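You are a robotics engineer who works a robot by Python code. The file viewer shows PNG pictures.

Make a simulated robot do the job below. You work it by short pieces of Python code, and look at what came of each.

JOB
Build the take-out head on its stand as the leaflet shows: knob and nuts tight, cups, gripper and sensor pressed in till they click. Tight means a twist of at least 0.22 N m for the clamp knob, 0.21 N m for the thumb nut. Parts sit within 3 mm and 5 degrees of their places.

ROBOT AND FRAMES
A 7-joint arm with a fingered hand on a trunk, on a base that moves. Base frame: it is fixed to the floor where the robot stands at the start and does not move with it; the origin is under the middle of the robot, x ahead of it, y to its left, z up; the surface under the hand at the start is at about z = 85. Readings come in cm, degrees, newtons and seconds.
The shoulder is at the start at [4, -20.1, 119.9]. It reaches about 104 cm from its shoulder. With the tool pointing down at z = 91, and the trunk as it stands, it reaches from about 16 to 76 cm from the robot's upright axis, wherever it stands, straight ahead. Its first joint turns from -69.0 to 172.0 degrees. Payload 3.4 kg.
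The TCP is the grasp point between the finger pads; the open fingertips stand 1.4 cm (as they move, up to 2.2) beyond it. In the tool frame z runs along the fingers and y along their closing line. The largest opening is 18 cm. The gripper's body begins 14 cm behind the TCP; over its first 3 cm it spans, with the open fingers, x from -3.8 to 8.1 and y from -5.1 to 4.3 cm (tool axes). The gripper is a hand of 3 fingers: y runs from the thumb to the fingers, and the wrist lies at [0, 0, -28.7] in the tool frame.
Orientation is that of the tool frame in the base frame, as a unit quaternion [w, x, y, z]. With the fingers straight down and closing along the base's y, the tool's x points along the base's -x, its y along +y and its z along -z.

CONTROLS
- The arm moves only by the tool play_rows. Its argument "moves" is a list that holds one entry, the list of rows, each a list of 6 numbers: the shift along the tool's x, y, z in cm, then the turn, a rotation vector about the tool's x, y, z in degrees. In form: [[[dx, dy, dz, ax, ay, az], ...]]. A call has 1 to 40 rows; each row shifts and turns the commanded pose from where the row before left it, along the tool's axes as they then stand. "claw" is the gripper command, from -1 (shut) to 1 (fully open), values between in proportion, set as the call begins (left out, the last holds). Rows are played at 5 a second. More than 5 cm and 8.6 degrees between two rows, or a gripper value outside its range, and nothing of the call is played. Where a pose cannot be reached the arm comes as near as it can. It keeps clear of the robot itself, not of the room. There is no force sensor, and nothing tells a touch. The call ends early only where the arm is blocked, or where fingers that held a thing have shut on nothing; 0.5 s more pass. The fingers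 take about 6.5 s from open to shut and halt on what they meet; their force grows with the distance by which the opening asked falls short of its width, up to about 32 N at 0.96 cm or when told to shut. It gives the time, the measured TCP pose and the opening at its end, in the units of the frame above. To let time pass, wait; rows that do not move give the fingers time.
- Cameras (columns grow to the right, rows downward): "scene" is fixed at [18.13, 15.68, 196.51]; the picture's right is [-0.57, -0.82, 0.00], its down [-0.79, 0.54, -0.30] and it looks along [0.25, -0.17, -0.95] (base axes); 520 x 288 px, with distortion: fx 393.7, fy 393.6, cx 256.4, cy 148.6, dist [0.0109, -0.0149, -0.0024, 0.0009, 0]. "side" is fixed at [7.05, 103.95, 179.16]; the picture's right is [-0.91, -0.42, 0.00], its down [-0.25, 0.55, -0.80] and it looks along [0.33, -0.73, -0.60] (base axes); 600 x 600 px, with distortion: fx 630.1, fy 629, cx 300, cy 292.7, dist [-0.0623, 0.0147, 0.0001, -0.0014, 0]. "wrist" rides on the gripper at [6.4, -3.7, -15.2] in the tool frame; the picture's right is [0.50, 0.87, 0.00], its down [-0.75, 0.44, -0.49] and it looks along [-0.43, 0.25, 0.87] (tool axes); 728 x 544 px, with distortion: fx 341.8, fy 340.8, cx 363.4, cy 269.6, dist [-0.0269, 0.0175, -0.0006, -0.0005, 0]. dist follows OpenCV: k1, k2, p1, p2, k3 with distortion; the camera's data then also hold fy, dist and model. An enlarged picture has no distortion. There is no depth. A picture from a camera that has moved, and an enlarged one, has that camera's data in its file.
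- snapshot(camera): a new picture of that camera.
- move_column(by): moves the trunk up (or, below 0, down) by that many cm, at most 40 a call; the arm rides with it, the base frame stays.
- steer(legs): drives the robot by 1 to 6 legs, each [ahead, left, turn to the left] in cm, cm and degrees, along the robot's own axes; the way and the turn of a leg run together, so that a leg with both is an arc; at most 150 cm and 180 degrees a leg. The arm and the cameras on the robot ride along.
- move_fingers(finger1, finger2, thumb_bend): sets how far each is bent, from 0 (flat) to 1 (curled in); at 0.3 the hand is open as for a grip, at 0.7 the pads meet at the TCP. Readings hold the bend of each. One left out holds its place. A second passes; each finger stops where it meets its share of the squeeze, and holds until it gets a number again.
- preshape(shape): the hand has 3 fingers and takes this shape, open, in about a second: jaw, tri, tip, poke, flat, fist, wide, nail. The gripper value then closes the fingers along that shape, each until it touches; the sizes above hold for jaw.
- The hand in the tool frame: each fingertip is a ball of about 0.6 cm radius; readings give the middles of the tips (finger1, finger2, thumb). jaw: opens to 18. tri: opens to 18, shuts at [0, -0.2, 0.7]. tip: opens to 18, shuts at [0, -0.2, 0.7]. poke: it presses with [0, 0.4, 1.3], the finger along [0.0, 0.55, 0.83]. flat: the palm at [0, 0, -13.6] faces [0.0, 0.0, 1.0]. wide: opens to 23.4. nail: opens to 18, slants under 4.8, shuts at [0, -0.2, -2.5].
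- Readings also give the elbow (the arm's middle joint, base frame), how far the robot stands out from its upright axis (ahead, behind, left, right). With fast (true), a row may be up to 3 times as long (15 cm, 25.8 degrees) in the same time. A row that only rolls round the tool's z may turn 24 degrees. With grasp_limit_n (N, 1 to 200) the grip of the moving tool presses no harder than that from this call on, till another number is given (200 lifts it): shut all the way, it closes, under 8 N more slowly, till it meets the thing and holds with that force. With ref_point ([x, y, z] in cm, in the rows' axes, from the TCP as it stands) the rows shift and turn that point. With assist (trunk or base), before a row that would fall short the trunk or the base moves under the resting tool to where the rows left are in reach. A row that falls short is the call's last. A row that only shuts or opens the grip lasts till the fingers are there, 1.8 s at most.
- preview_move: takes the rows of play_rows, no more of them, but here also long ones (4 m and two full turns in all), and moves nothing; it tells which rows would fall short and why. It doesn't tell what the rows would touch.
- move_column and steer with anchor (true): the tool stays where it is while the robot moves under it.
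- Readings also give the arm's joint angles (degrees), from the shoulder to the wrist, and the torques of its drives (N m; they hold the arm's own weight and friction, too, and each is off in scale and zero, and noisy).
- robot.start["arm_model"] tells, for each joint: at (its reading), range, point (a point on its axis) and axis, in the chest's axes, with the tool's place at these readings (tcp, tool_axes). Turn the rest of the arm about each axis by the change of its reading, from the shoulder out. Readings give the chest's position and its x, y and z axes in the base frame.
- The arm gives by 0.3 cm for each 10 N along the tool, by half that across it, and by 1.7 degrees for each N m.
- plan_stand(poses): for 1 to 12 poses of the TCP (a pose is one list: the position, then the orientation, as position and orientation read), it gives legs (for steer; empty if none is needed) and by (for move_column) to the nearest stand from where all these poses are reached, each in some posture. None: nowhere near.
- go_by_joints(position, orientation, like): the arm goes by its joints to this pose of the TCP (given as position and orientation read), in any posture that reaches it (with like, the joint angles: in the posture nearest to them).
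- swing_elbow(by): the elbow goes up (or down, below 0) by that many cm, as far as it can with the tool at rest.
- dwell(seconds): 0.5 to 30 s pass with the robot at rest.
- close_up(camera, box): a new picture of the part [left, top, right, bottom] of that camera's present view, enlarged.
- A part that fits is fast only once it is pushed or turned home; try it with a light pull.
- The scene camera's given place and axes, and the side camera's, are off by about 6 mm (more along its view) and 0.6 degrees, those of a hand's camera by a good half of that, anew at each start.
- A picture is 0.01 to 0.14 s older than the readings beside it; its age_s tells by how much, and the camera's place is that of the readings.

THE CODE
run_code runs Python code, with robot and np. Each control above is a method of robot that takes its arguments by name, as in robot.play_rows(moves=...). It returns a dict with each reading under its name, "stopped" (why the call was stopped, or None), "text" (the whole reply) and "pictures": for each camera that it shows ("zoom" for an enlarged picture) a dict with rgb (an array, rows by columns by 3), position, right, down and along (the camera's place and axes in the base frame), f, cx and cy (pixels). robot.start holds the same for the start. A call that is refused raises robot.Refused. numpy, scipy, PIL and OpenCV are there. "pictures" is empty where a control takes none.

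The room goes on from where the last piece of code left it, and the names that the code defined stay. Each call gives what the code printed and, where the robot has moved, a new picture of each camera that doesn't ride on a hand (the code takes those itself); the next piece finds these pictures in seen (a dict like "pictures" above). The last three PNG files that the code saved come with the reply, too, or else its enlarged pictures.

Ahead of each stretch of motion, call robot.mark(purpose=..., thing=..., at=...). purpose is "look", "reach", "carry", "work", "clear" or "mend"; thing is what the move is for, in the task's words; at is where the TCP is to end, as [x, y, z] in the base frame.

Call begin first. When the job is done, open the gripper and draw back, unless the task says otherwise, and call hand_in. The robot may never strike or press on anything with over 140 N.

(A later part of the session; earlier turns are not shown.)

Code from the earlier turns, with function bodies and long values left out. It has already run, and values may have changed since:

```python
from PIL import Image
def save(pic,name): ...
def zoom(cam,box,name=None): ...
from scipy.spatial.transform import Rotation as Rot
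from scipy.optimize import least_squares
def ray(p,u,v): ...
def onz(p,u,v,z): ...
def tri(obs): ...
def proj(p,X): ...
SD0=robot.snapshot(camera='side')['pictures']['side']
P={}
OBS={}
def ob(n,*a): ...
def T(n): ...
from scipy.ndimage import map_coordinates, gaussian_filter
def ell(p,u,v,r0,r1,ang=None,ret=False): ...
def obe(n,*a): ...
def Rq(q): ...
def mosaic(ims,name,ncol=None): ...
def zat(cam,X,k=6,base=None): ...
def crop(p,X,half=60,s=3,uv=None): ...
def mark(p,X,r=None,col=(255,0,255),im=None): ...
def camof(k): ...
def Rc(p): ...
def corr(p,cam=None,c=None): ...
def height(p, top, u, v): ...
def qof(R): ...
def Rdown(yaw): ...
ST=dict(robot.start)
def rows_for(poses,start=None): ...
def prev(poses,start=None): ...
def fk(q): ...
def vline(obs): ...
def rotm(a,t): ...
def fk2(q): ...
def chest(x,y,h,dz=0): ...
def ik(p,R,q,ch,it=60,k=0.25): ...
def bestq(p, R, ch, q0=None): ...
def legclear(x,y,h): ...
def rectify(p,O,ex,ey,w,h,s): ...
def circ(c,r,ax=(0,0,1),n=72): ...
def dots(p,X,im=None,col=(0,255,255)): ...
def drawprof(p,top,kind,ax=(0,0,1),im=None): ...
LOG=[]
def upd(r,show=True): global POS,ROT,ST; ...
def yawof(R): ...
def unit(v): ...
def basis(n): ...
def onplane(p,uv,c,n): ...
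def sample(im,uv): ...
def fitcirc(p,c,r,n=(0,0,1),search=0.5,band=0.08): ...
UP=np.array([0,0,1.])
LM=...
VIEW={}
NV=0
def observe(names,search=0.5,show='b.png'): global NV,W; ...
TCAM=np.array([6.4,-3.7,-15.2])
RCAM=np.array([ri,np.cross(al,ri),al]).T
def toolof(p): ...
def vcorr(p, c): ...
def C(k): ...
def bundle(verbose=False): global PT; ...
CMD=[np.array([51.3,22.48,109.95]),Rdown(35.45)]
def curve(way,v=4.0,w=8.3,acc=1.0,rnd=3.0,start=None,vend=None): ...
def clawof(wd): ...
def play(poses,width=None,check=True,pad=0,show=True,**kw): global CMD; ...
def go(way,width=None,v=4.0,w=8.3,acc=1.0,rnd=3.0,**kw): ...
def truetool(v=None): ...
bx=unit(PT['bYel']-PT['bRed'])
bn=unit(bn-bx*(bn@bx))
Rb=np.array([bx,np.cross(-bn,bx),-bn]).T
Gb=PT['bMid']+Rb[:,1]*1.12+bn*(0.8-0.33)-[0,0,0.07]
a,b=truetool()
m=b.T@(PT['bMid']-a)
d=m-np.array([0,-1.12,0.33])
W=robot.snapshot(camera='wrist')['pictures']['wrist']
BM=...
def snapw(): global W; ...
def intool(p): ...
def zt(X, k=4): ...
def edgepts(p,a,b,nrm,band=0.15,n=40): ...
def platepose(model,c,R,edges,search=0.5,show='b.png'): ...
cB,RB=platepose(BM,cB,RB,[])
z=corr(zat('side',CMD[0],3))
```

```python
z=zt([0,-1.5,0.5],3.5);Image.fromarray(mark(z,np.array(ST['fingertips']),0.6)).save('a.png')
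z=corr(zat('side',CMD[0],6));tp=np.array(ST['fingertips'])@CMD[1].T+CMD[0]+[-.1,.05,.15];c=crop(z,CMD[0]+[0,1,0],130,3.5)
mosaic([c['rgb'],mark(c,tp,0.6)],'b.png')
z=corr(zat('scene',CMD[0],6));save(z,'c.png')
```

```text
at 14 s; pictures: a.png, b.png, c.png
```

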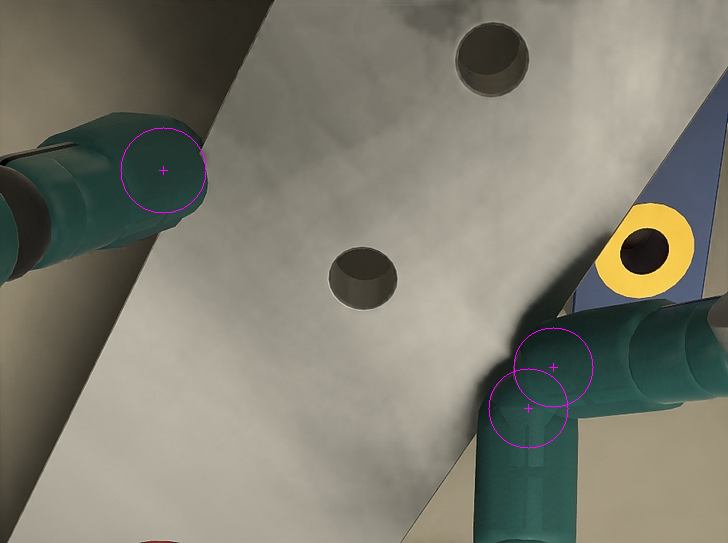

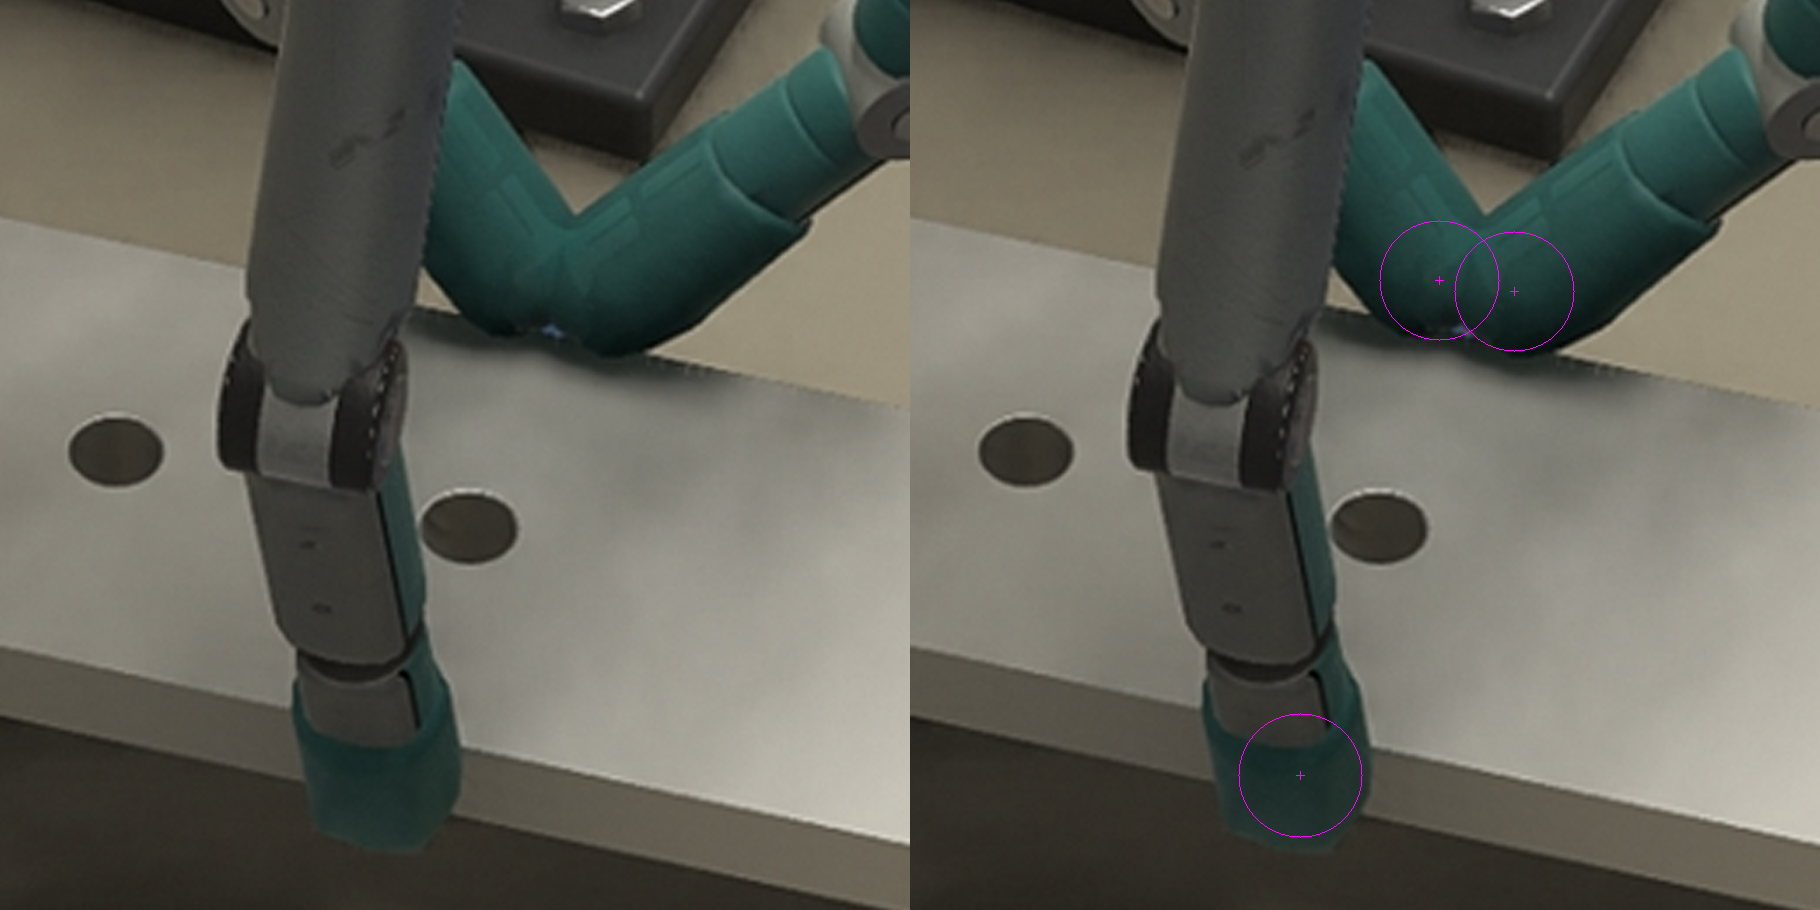

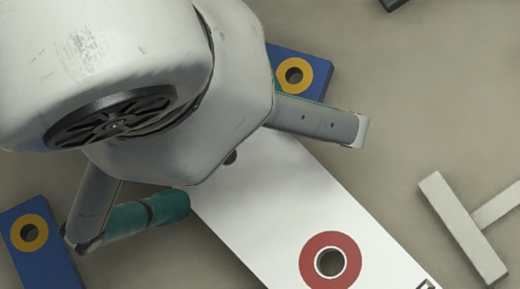

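```python
tgt=CMD[0]+[0.0,1.0,-3.0]
robot.mark(purpose='mend',thing='beam',at=list(map(float,tgt)))
go([(CMD[0]+[0,1.0,-2.0],CMD[1]),(tgt,CMD[1])],v=1.2,acc=0.5,rnd=0.8)
cB,RB=platepose(BM,cB,RB,[])
r=upd(robot.move_fingers(finger1=0.68,finger2=0.68,thumb_bend=0.41))
snapw();save(W,'a.png')
z=corr(zat('side',CMD[0],4));save(z,'b.png')
```

```text
t 15.7 pos [48.04 19.41 87.52] yaw -168.73 zax [ 0.06  -0.076 -0.995] w 5.62 stop None 
   q [-30.2, 111.5, 19.4, 125.7, -89.2, 70.6, -19.7] tau [11.8, 12.25, 7.75, -0.1, 0.66, -0.19, -0.13] 
   tips [[0.21, 1.38, 0.27], [-0.54, 1.39, 0.12], [-0.03, -4.87, 0.59]] [0.7, 0.68, 0.5]
   read-cmd [-0.248 -0.157  0.294] [0.166 0.011 0.056]
bYel [ 6.921 -1.531  0.411] 1.149 1.0
bRed [-7.135 -1.783  0.495] 1.448 0.38
bMid [-0.088 -1.651  0.453] 0.492 1.0
bPin [ 3.519 -1.584  0.431] 0.482 0.68
in tool [-0.078 -1.652  0.429] [0.457 0.197 1.003] res 0.0011
t 17.1 pos [48.02 19.54 87.34] yaw -168.61 zax [ 0.059 -0.072 -0.996] w 5.66 stop None 
   q [-30.2, 111.1, 19.2, 125.7, -89.5, 70.4, -19.8] tau [11.93, 11.89, 6.53, -0.05, 0.33, 0.72, -0.07] 
   tips [[0.74, 0.88, 0.56], [-1.09, 0.57, 0.79], [0.01, -6.19, 0.75]] [0.68, 0.68, 0.44]
at 17 s; pictures: scene, side, a.png, b.png
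```

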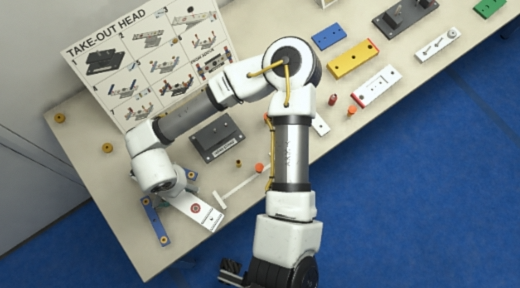

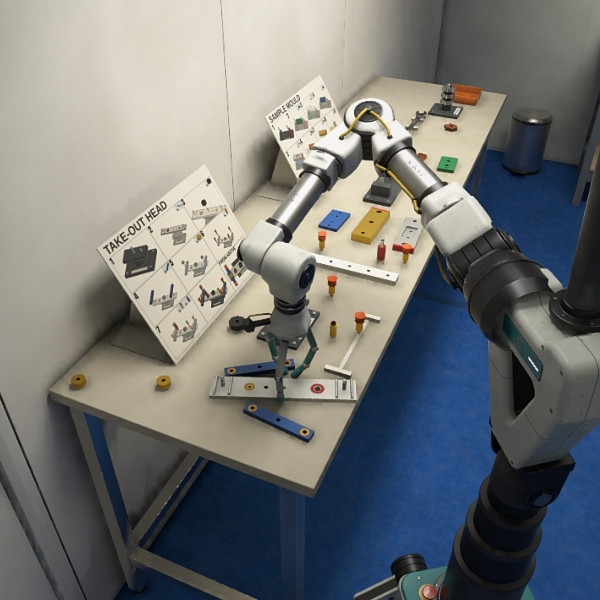

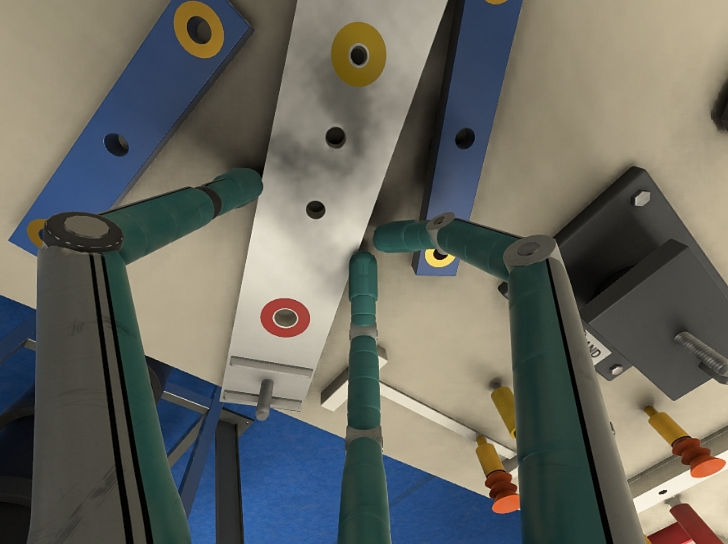

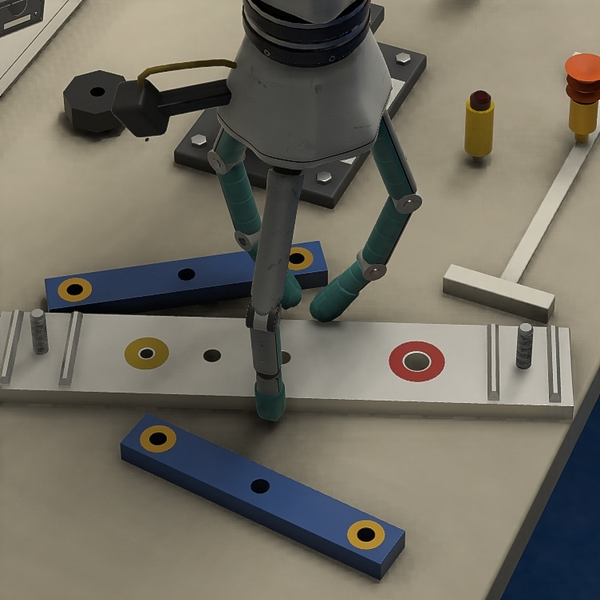

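```python
for n in ['bYel','bRed','bMid','bPin']: LM.pop(n,None)
PT['a1A2']=PT['a1A'].copy();LM['a1A2']=LM.pop('a1A')
d=np.array([np.cos(np.radians(39)),np.sin(np.radians(39)),0])
PT['a1M']=PT['a1A']+6*d;PT['a1B']=PT['a1A']+12*d;LM['a1M']=(.475,UP);LM['a1B']=(.9,UP)
observe(list(LM))
z=zat('wrist',[57,6,88],2.5,corr(W));P[f'w{NV}_stand']=z;VIEW[f'w{NV}_stand']=NV
Image.fromarray(mark(C(f'w{NV}_stand'),[PT[n] for n in ['boltFL','stud_top']])).save('a.png')
zs=corr(zat('side',[47,22,86],4));ZB=86.13
y=fitcirc(zs,onz(corr(SD0,'side'),250,386.5,ZB),1.148);r_=fitcirc(zs,onz(corr(SD0,'side'),317.5,388.5,ZB),1.45);print(y,r_)
mid=(y[0]+r_[0])/2;bx=unit(y[0]-r_[0]);print(mid,np.degrees(np.arctan2(bx[1],bx[0])),np.linalg.norm(y[0]-r_[0]))
Rb=np.array([bx,np.cross(-UP,bx),-UP]).T
a,b=toolof(W)
cB,RB=platepose(BM,b.T@(mid-a),b.T@Rb,[(2,8,2.75),(2,8,-2.75),(-9,-4,2.75),(-9,-3,-2.75)])
print(a+b@cB,(b@RB)[:,2],yawof(b@RB),a-CMD[0])
print(robot.preview_move(moves=[[[0,0,0,0,0,0]]]))
```

```text
a2A [-0.049  0.466  0.   ] 0.903 1.0
a2B [-0.165  0.119  0.   ] 0.904 0.44
a2M [-0.1   0.29  0.  ] 0.477 0.92
a1A2 [-0.079  0.053  0.   ] 0.902 0.5
a1M [ 0.106 -0.129  0.   ] 0.48 0.79
(array([54.363, 24.949, 86.13 ]), np.float64(1.149660305321711), np.float64(0.8333333333333334)) (array([41.446, 19.561, 86.13 ]), np.float64(1.4500579636699331), np.float64(0.8055555555555556))
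[47.904 22.255 86.13 ] 22.641330133009628 13.995343815651111
bYel [ 7.152 -4.138  1.209] 1.154 1.0
bRed [-6.652 -1.402  0.857] 1.463 1.0
bMid [ 0.265 -2.769  1.034] 0.495 1.0
bPin [ 3.824 -3.462  1.126] 0.469 0.76
in tool [ 0.307 -2.779  0.905] [  5.121  -1.907 -11.136] res 0.0067
[47.911 22.353 86.259] [ 0.001  0.    -1.   ] -157.31741733391712 [-0.181  0.078  0.158]
{'stopped': None, 'text': 'every row is in reach\nfingertips at the last pose, as now bent (base frame): [[49.1, 18.8, 87.0], [47.4, 18.6, 86.6], [47.0, 25.4, 86.0]]', 'every row is in reach': '', 'fingertips at the last pose, as now bent (base frame)': [[49.1, 18.8, 87.0], [47.4, 18.6, 86.6], [47.0, 25.4, 86.0]], 'pictures': {}}
at 17 s; pictures: scene, side, b.png, a.png
```

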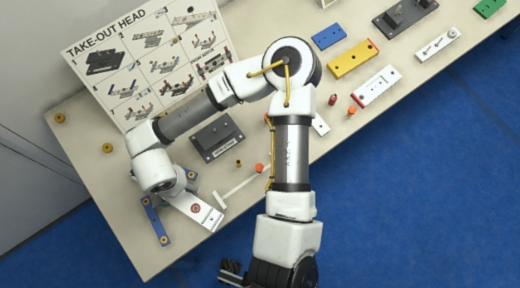

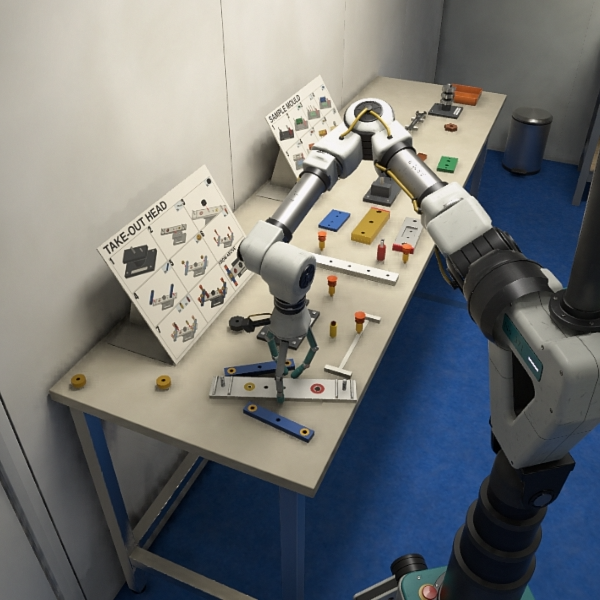

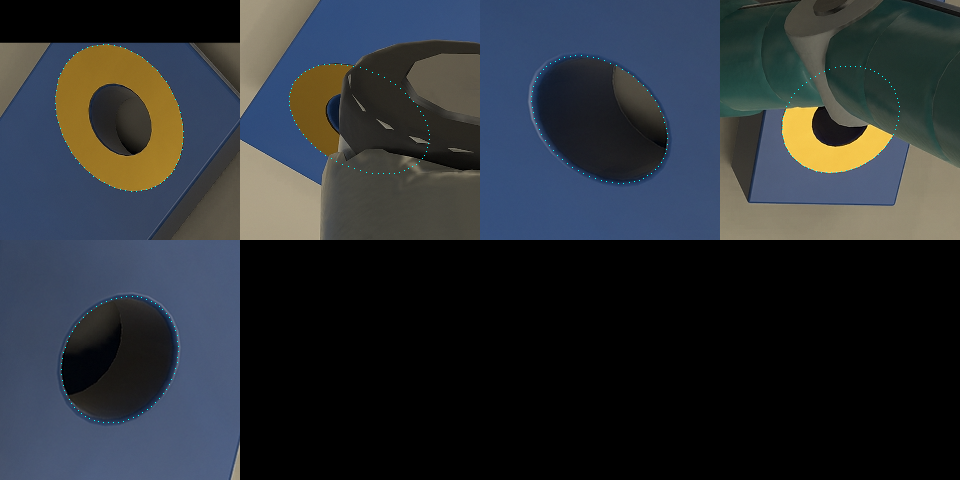

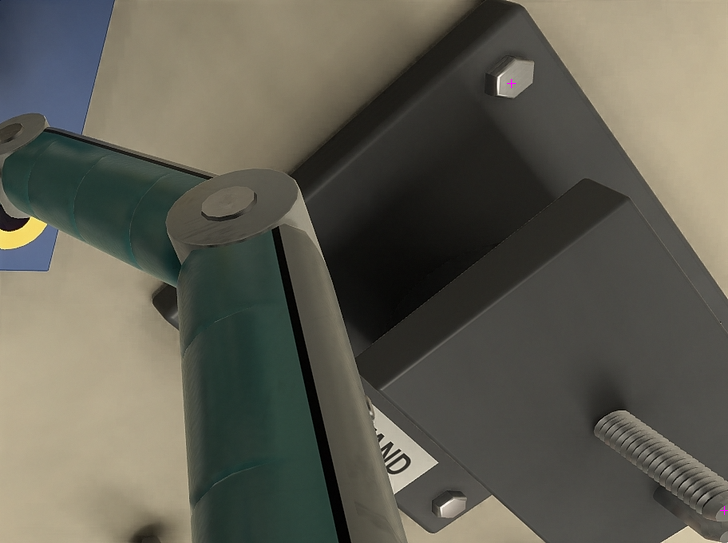

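```python
for n in ['a2A','a2M','a2B']:
    OBS[n+'2']=[o for o in OBS[n] if o[0].startswith('w4_')];OBS[n]=[o for o in OBS[n] if not o[0].startswith('w4_')];LM[n+'2']=LM.pop(n)
PT['a2A2']=PT['a2A']+[0.03,0.41,0];PT['a2M2']=PT['a2M']+[-0.02,0.24,0];PT['a2B2']=PT['a2B']+[-0.08,0.07,0]
PT['a1M']=PT['a1M']+[0.185,-0.18,0];PT['a1B']=2*PT['a1M']-PT['a1A']
Gb=mid+Rb[:,1]*3.35;Gb[2]=86.48;Gb-=[-0.1,0.04,0.12]
robot.mark(purpose='mend',thing='beam',at=list(map(float,Gb)))
r=upd(robot.move_fingers(finger1=0.7,finger2=0.7,thumb_bend=0.405))
assert ST['fingertips'][2][1]<-6.85
go([(Gb+[0,0,0.5],Rb),(Gb,Rb)],v=0.6,w=5,acc=0.3,rnd=0.3,grasp_limit_n=20)
a,b=toolof(snapw())
cB,RB=platepose(BM,b.T@(mid-a),b.T@Rb,[(2,8,2.75),(2,8,-2.75),(-9,-4,2.75),(-9,-3,-2.75)]);save(W,'a.png')
z=corr(zat('side',mid,6));save(z,'b.png')
```

```text
t 18.6 pos [48.05 19.43 87.38] yaw -168.62 zax [ 0.06  -0.076 -0.995] w 6.22 stop None 
   q [-30.2, 111.2, 19.2, 125.7, -89.5, 70.4, -19.8] tau [12.08, 11.91, 7.41, 0.61, 0.64, 0.13, -0.05] 
   tips [[0.66, 0.32, 0.83], [-0.66, 0.31, 0.69], [0.1, -7.39, 0.81]] [0.7, 0.7, 0.4]
t 20.0 pos [49.21 19.01 86.45] yaw -157.27 zax [-0.006 -0.001 -1.   ] w 6.22 stop None 
   q [-27.3, 104.2, 16.6, 121.8, -87.6, 71.0, -39.9] tau [10.46, 14.11, 7.22, 0.77, 0.91, -0.09, -0.09] 
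   tips [[0.66, 0.32, 0.83], [-0.66, 0.31, 0.69], [0.1, -7.39, 0.81]] [0.7, 0.7, 0.4]
   read-cmd [-0.084 -0.113  0.09 ] [-0.068  0.337  0.091]
bYel [ 7.065 -3.647  0.249] 1.142 1.0
bRed [-6.836 -3.809  0.275] 1.444 1.0
bMid [ 0.124 -3.723  0.262] 0.489 1.0
bPin [ 3.689 -3.678  0.255] 0.481 0.97
in tool [ 0.09  -3.727  0.298] [0.63  0.481 0.666] res 0.0094
at 20 s; pictures: scene, side, a.png, b.png
```

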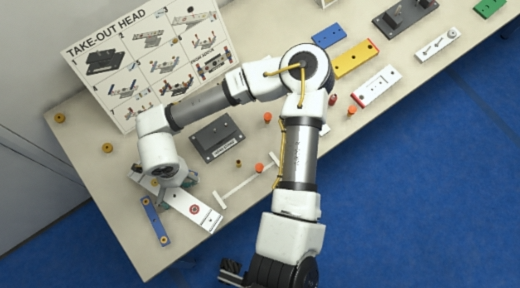

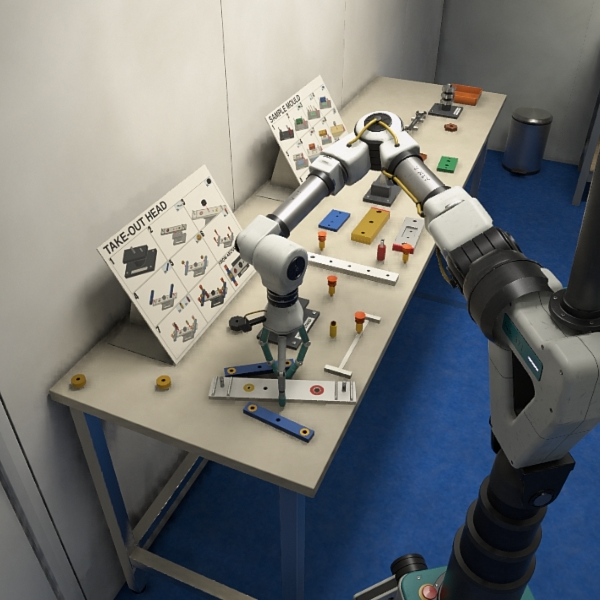

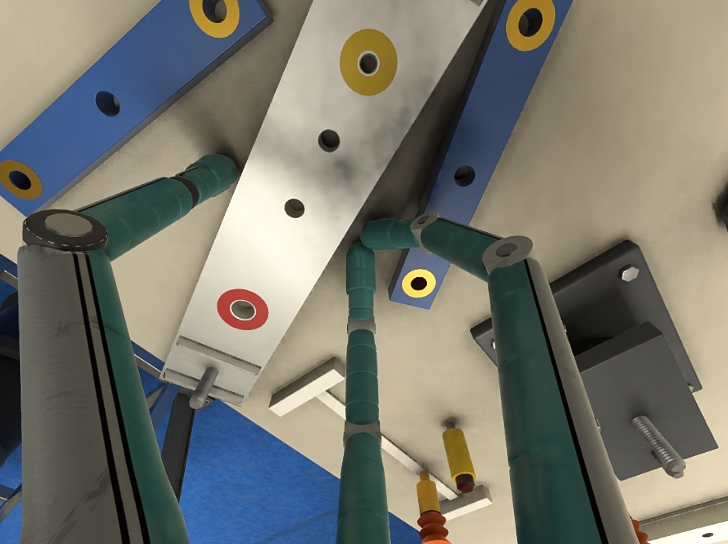

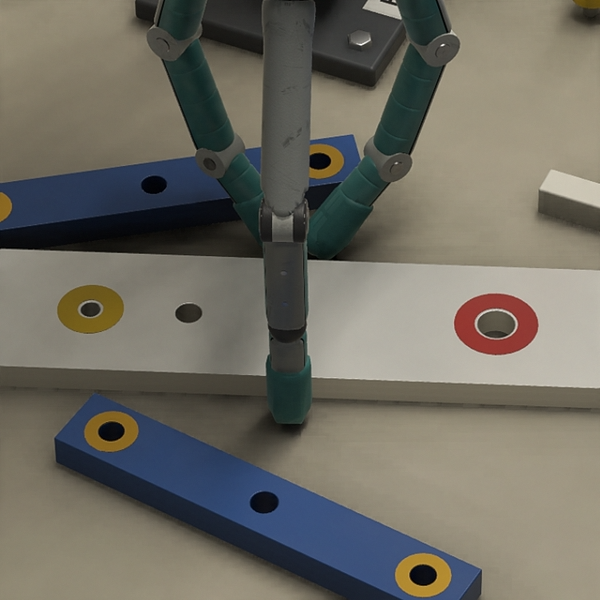

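```python
observe(list(LM),show=None)
z=zat('wrist',PT['stud_top'],5,corr(W));P[f'w{NV}_stud']=z;VIEW[f'w{NV}_stud']=NV
print(fitcirc(corr(z),PT['stud_top'],0.25,UP,0.3,0.05),PT['stud_top'])
Image.fromarray(mark(C(f'w{NV}_stud'),[PT['stud_top']])).save('c.png')
r=upd(robot.move_fingers(finger1=0.73,finger2=0.73,thumb_bend=0.6))
snapw();save(W,'a.png')
z=corr(zat('side',mid,6));save(z,'b.png')
```

```text
a1A2 [-0.14   0.237  0.   ] 0.893 1.0
a1M [-0.191  0.192  0.   ] 0.477 0.75
a1B [-0.257  0.139  0.   ] 0.892 0.78
a2M2 [-0.077  0.05   0.   ] 0.469 0.85
a2B2 [0.006 0.035 0.   ] 0.898 0.86
(array([55.579,  2.784, 92.678]), np.float64(0.2212066192177623), np.float64(0.8472222222222222)) [55.815  3.117 92.678]
t 21.1 pos [49.2  19.04 86.43] yaw -157.27 zax [-0.006  0.001 -1.   ] w 4.98 stop None 
   q [-27.3, 104.1, 16.6, 121.8, -87.6, 70.9, -39.9] tau [11.61, 13.44, 7.72, 0.05, 0.61, 0.04, -0.1] 
   tips [[0.56, 0.48, 0.66], [-0.22, 0.31, 0.45], [-0.02, -6.03, 0.77]] [0.7, 0.71, 0.44]
at 21 s; pictures: scene, side, c.png, a.png, b.png
```

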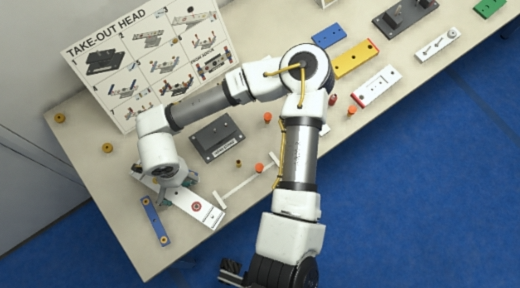

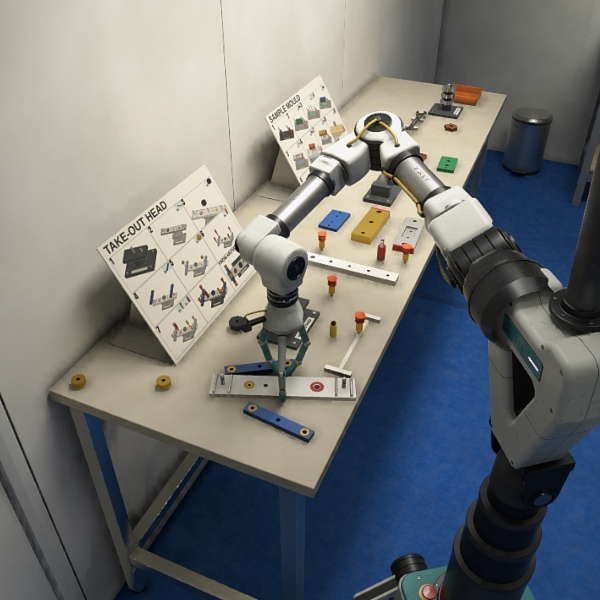

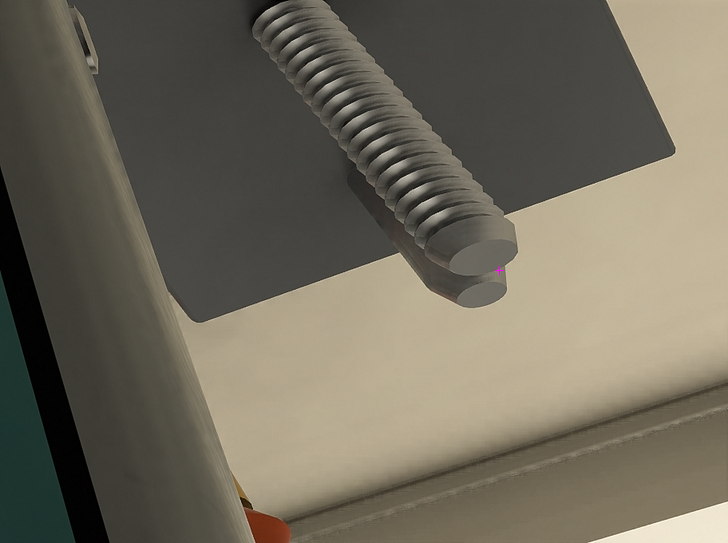

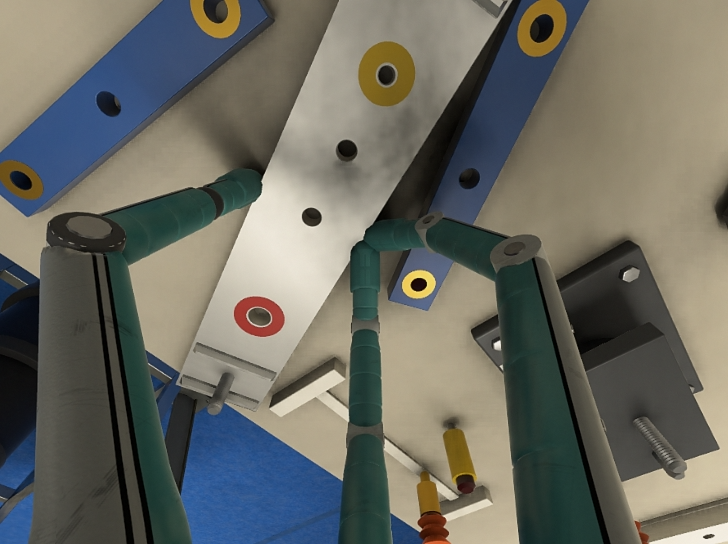

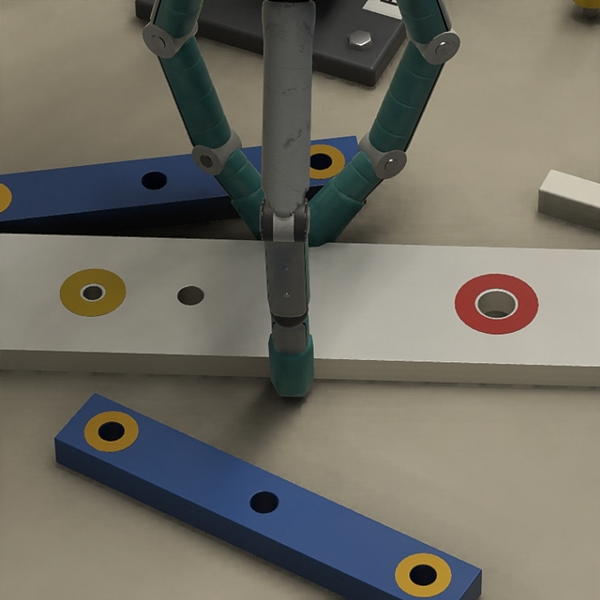

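```python
ob('stud_top',(f'w{NV}_stud',477.5,257));ob('pin_top',(f'w{NV}_stud',481.5,294.5))
play([(CMD[0]+CMD[1]@[0,-0.12*i,0],CMD[1]) for i in range(1,6)])
BE=[(2,8,2.75),(2,8,-2.75),(-9,-4,2.75),(-9,-3,-2.75)]
cB,RB=platepose(BM,np.array([0.1,ST['fingertips'][2][1]+3.2,0.2]),np.eye(3),BE,search=0.7);save(W,'a.png')
z=corr(zat('side',mid,6));save(z,'b.png')
```

```text
t 22.4 pos [48.97 19.7  86.45] yaw -157.27 zax [-0.006 -0.001 -1.   ] w 4.99 stop None 
   q [-28.7, 105.8, 17.4, 121.9, -87.1, 69.6, -38.9] tau [10.69, 13.65, 8.1, 1.05, 1.04, -0.39, -0.02] 
   tips [[0.56, 0.48, 0.66], [-0.22, 0.31, 0.45], [-0.02, -6.03, 0.77]] [0.7, 0.71, 0.44]
   read-cmd [-0.093  0.023  0.09 ] [-0.068  0.337  0.091]
bYel [ 7.073 -2.793  0.2  ] 1.139 1.0
bRed [-6.785 -2.856  0.2  ] 1.439 1.0
bMid [ 0.149 -2.818  0.2  ] 0.488 1.0
bPin [ 3.706 -2.804  0.2  ] 0.479 0.81
in tool [ 0.101 -2.823  0.27 ] [0.04  0.483 0.22 ] res 0.0079
at 22 s; pictures: scene, side, a.png, b.png
```

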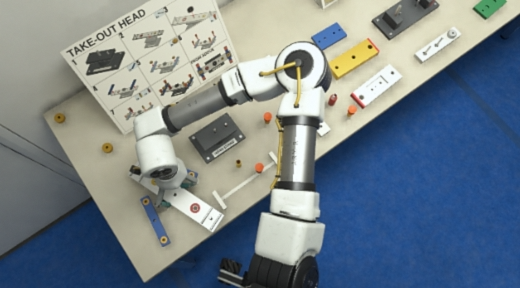

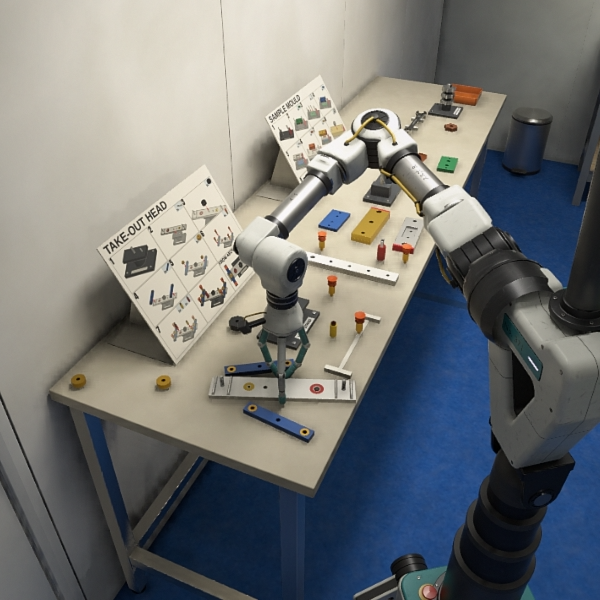

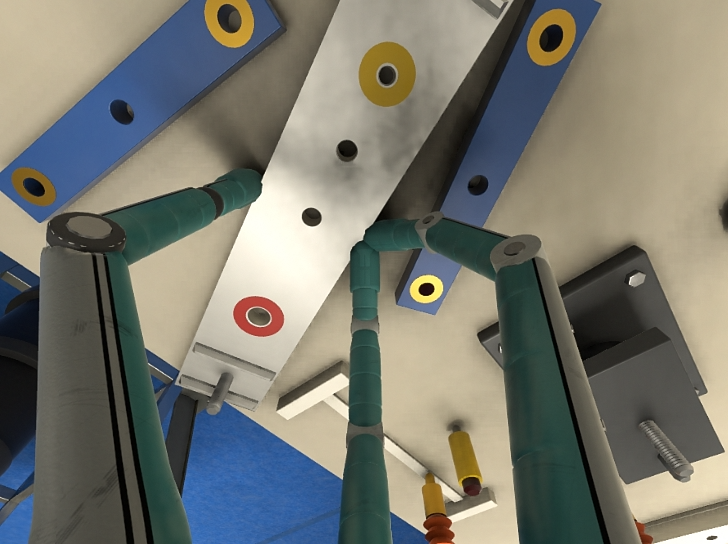

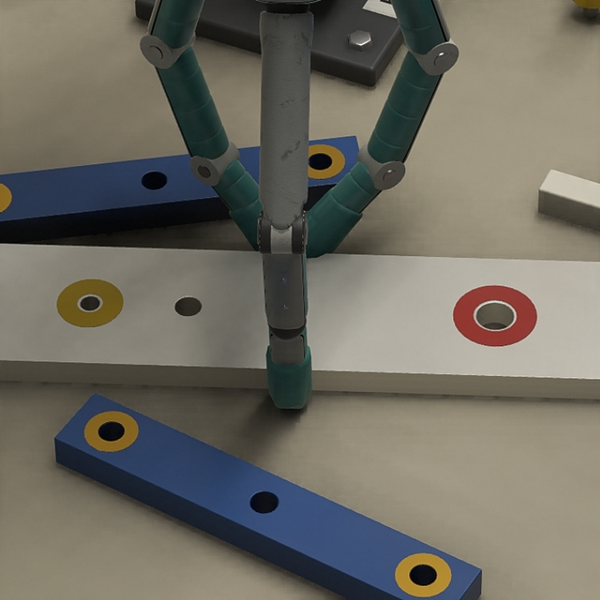

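```python
r=upd(robot.move_fingers(thumb_bend=0.62))
cB,RB=platepose(BM,cB,RB,BE,search=0.9);save(W,'a.png')
```

```text
t 23.3 pos [48.95 19.74 86.46] yaw -157.27 zax [-0.006  0.001 -1.   ] w 4.99 stop None 
   q [-28.7, 105.7, 17.4, 121.9, -87.0, 69.6, -38.9] tau [11.22, 12.85, 7.49, 0.23, 0.74, 0.15, -0.09] 
   tips [[0.56, 0.48, 0.66], [-0.24, 0.39, 0.45], [0.01, -5.93, 0.89]] [0.7, 0.71, 0.44]
bYel [ 7.076 -2.752  0.211] 1.139 1.0
bRed [-6.878 -2.803  0.329] 1.455 0.99
bMid [ 0.131 -2.774  0.27 ] 0.49 1.0
bPin [ 3.706 -2.759  0.239] 0.48 0.75
in tool [ 0.109 -2.78   0.27 ] [-0.003  0.583  0.201] res 0.0101
at 23 s; pictures: scene, side, a.png
```

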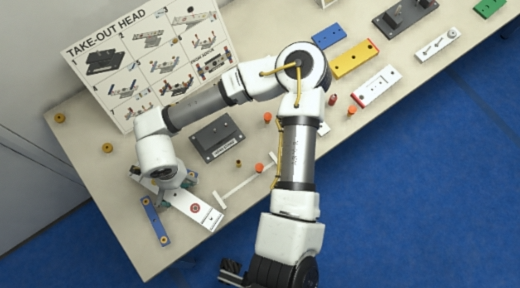

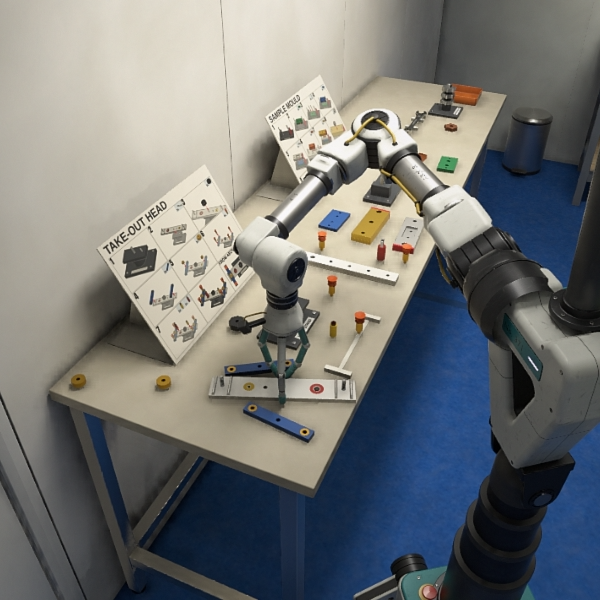

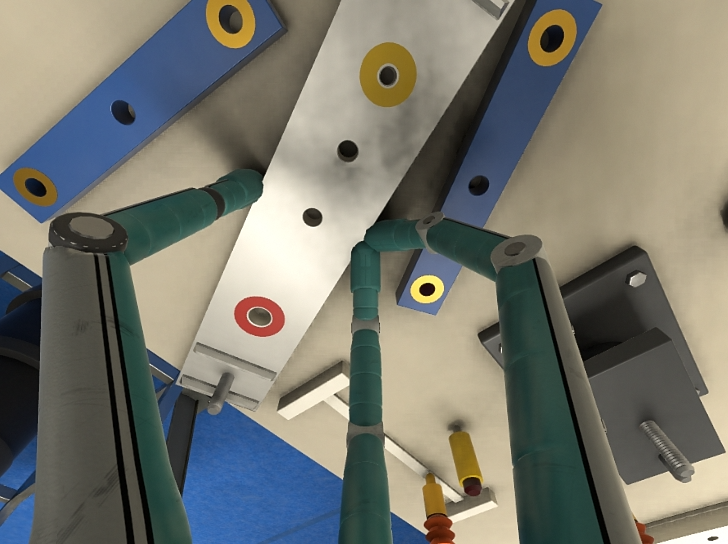

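```python
def platepose(model,c,R,edges,search=0.5,verbose=False,hw=None):
    snapw();data=[]
    for n,(m,r) in model.items():
        z=zt(c+R@m,4 if r>0.8 else 6);cc,rr,q=fitcirc(z,c+R@m,r,-R[:,2],search)
        if verbose or q<0.45: print(n,cc,round(rr,3),round(q,2))
        if q>0.4:
            uv=ringpts(z,cc,rr,R[:,2]);data.append(('c',z,uv,m,r))
    def solve(c,R):
        pre=[(k,z['position'],np.array([ray(z,*a)[1] for a in uv]),m,r) for k,z,uv,m,r in data]
        def f(x):
            Q=Rot.from_rotvec(x[3:6]).as_matrix()@R;o=c+x[:3];out=[x[3:6]*0.02,[x[6]*0.05]]
            for kind,oc,D,m,r in pre:
                L=(oc+D*(((o-oc)@Q[:,2])/(D@Q[:,2]))[:,None]-o)@Q
                if kind=='c': d=np.linalg.norm(L-m,axis=1);out.append(d-(r if r>0.8 else d.mean()))
                else: out.append(L[:,1]-r-np.sign(r)*x[6])
            return np.concatenate(out)
        s=least_squares(f,np.zeros(7),loss='cauchy',f_scale=0.008);return c+s.x[:3],Rot.from_rotvec(s.x[3:6]).as_matrix()@R,np.median(np.abs(s.fun)),s.x[6]
    c,R,e,dw=solve(c,R)
    for x0,x1,y in edges:
        z=zt(c+R@[(x0+x1)/2,y,0],3);uv=edgepts(z,c+R@[x0,y,0],c+R@[x1,y,0],R[:,1],0.1,25)
        if len(uv): data.append(('e',z,uv,None,y))
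    if edges: c,R,e,dw=solve(c,R)
    print('in tool',c,np.degrees(Rot.from_matrix(R).as_rotvec()),'res',round(e,4),'dw',round(dw,3));return c,R
def ringpts(p,c,r,n,band=0.04):
    im=gaussian_filter(p['rgb'].astype(float),(0.7,0.7,0));e1,e2=basis(n);A=np.linspace(0,2*np.pi,48,endpoint=False);D=np.outer(np.cos(A),e1)+np.outer(np.sin(A),e2)
    rr=np.linspace(r-band,r+band,41);uv=proj(p,(c+D[:,None]*rr[None,:,None]).reshape(-1,3));v=sample(im,uv).reshape(48,41,3)
    g=np.linalg.norm(gaussian_filter(np.gradient(v,axis=1),(0,2.5,0)),axis=2);k=g.argmax(1);gm=g.max(1)
    ok=(k>2)&(k<38)&(gm>0.25*np.percentile(gm,80));return uv.reshape(48,41,2)[np.arange(48),k][ok]
cB,RB=platepose(BM,cB,RB,BE,0.2)
robot.mark(purpose='carry',thing='beam',at=[53.0,3.1,91.4])
go([(CMD[0]+[0,0,2.0],CMD[1])],v=1.0,acc=0.4)
cB,RB=platepose(BM,cB,RB,BE,0.5);save(W,'a.png')
z=corr(zat('side',CMD[0],3));save(z,'b.png')
```

```text
in tool [ 0.084 -2.773  0.373] [1.173 0.107 0.257] res 0.0037 dw 0.037
t 24.8 pos [48.95 19.54 88.39] yaw -157.27 zax [-0.003 -0.007 -1.   ] w 4.88 stop None 
   q [-25.3, 105.1, 17.4, 122.4, -85.6, 72.8, -39.2] tau [12.94, 14.52, 9.53, 0.48, 1.24, 0.06, -0.08] 
   tips [[0.63, 0.44, 0.62], [-0.33, 0.44, 0.54], [-0.03, -5.88, 0.85]] [0.7, 0.71, 0.44]
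   read-cmd [-0.113 -0.137  0.03 ] [-0.382  0.157  0.091]
bRed [-7.035 -2.813  0.386] 1.433 0.43
in tool [ 0.05  -2.706  0.721] [ 5.589 -4.978  1.455] res 0.0035 dw 0.043
at 25 s; pictures: scene, side, a.png, b.png
```

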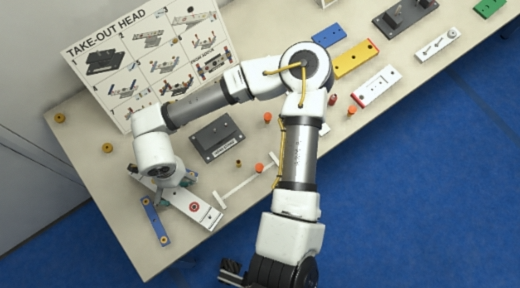

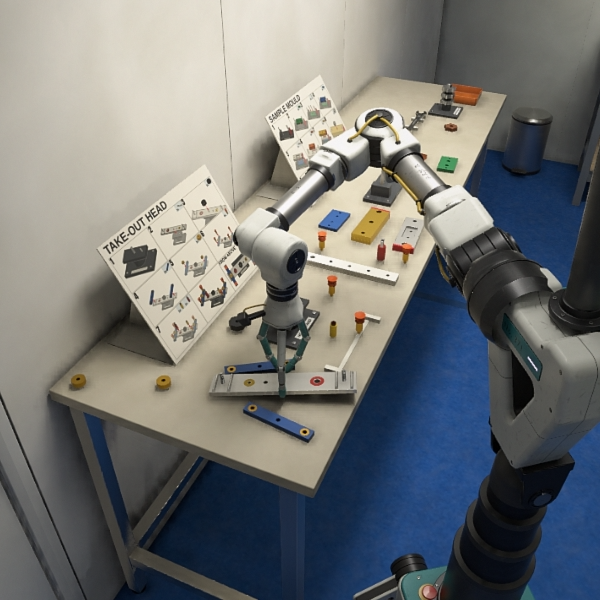

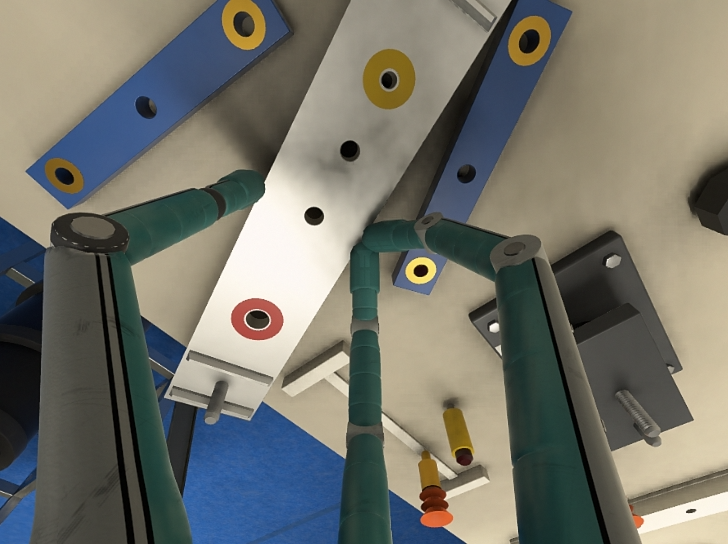

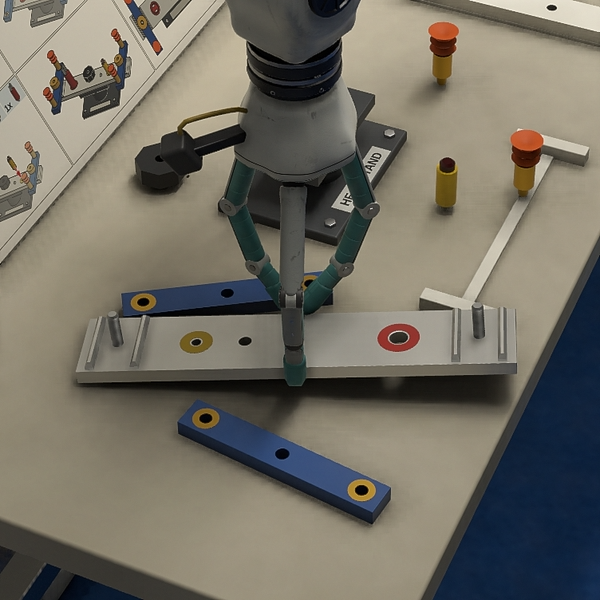

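```python
z=zt([0,-2.7,0.5],3.5);Image.fromarray(mark(z,np.array(ST['fingertips']),0.6)).save('a.png')
z=corr(zat('side',CMD[0]+[0,2,-1],6));tp=np.array(ST['fingertips'])@CMD[1].T+CMD[0]+[-.1,0,.05];c=crop(z,CMD[0]+[-1,2.5,-.5],130,3.5)
mosaic([c['rgb'],mark(c,tp,0.6)],'b.png')
z=corr(zat('scene',CMD[0],6));c=crop(z,CMD[0],100,3.5);mosaic([c['rgb'],mark(c,tp,0.6)],'c.png')
def chestof(r): return np.array(r['chest position']),np.array(r['chest axes']).T
def jac(r):
    pp,RR,ax,pt=fk2(r['joint angles']);Cw=Rq(r['orientation'])@RR.T
    return np.r_[Cw@np.cross(ax,pp-pt).T/100,Cw@ax.T]
print(jac(ST))
for l in LOG: print(l['time'],l['joint torques'])
```

```text
[[ 0.255  0.12   0.204 -0.439 -0.257 -0.081 -0.   ]
 [ 0.182 -0.053  0.286  0.064  0.097 -0.275 -0.   ]
 [ 0.326  0.119  0.298 -0.015  0.063  0.002  0.   ]
 [ 0.584 -0.706  0.668  0.013  0.27  -0.959 -0.003]
 [-0.812 -0.51  -0.71   0.311  0.914  0.284 -0.007]
 [-0.004  0.491  0.223  0.95  -0.303  0.001 -1.   ]]
2.7 [10.26, 14.6, 7.25, -3.15, 0.87, 0.05, -0.07]
8.5 [10.57, 14.03, 8.0, -0.03, 0.86, 0.12, -0.06]
10.4 [12.21, 12.76, 7.19, 0.83, 0.55, 0.16, -0.15]
12.5 [10.86, 13.6, 7.34, 0.69, 0.89, -0.07, -0.11]
14.4 [12.1, 14.62, 9.25, 0.12, 1.01, 0.01, -0.05]
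15.7 [11.8, 12.25, 7.75, -0.1, 0.66, -0.19, -0.13]
17.1 [11.93, 11.89, 6.53, -0.05, 0.33, 0.72, -0.07]
18.6 [12.08, 11.91, 7.41, 0.61, 0.64, 0.13, -0.05]
20.0 [10.46, 14.11, 7.22, 0.77, 0.91, -0.09, -0.09]
21.1 [11.61, 13.44, 7.72, 0.05, 0.61, 0.04, -0.1]
22.4 [10.69, 13.65, 8.1, 1.05, 1.04, -0.39, -0.02]
23.3 [11.22, 12.85, 7.49, 0.23, 0.74, 0.15, -0.09]
24.8 [12.94, 14.52, 9.53, 0.48, 1.24, 0.06, -0.08]
at 25 s; pictures: a.png, b.png, c.png
```

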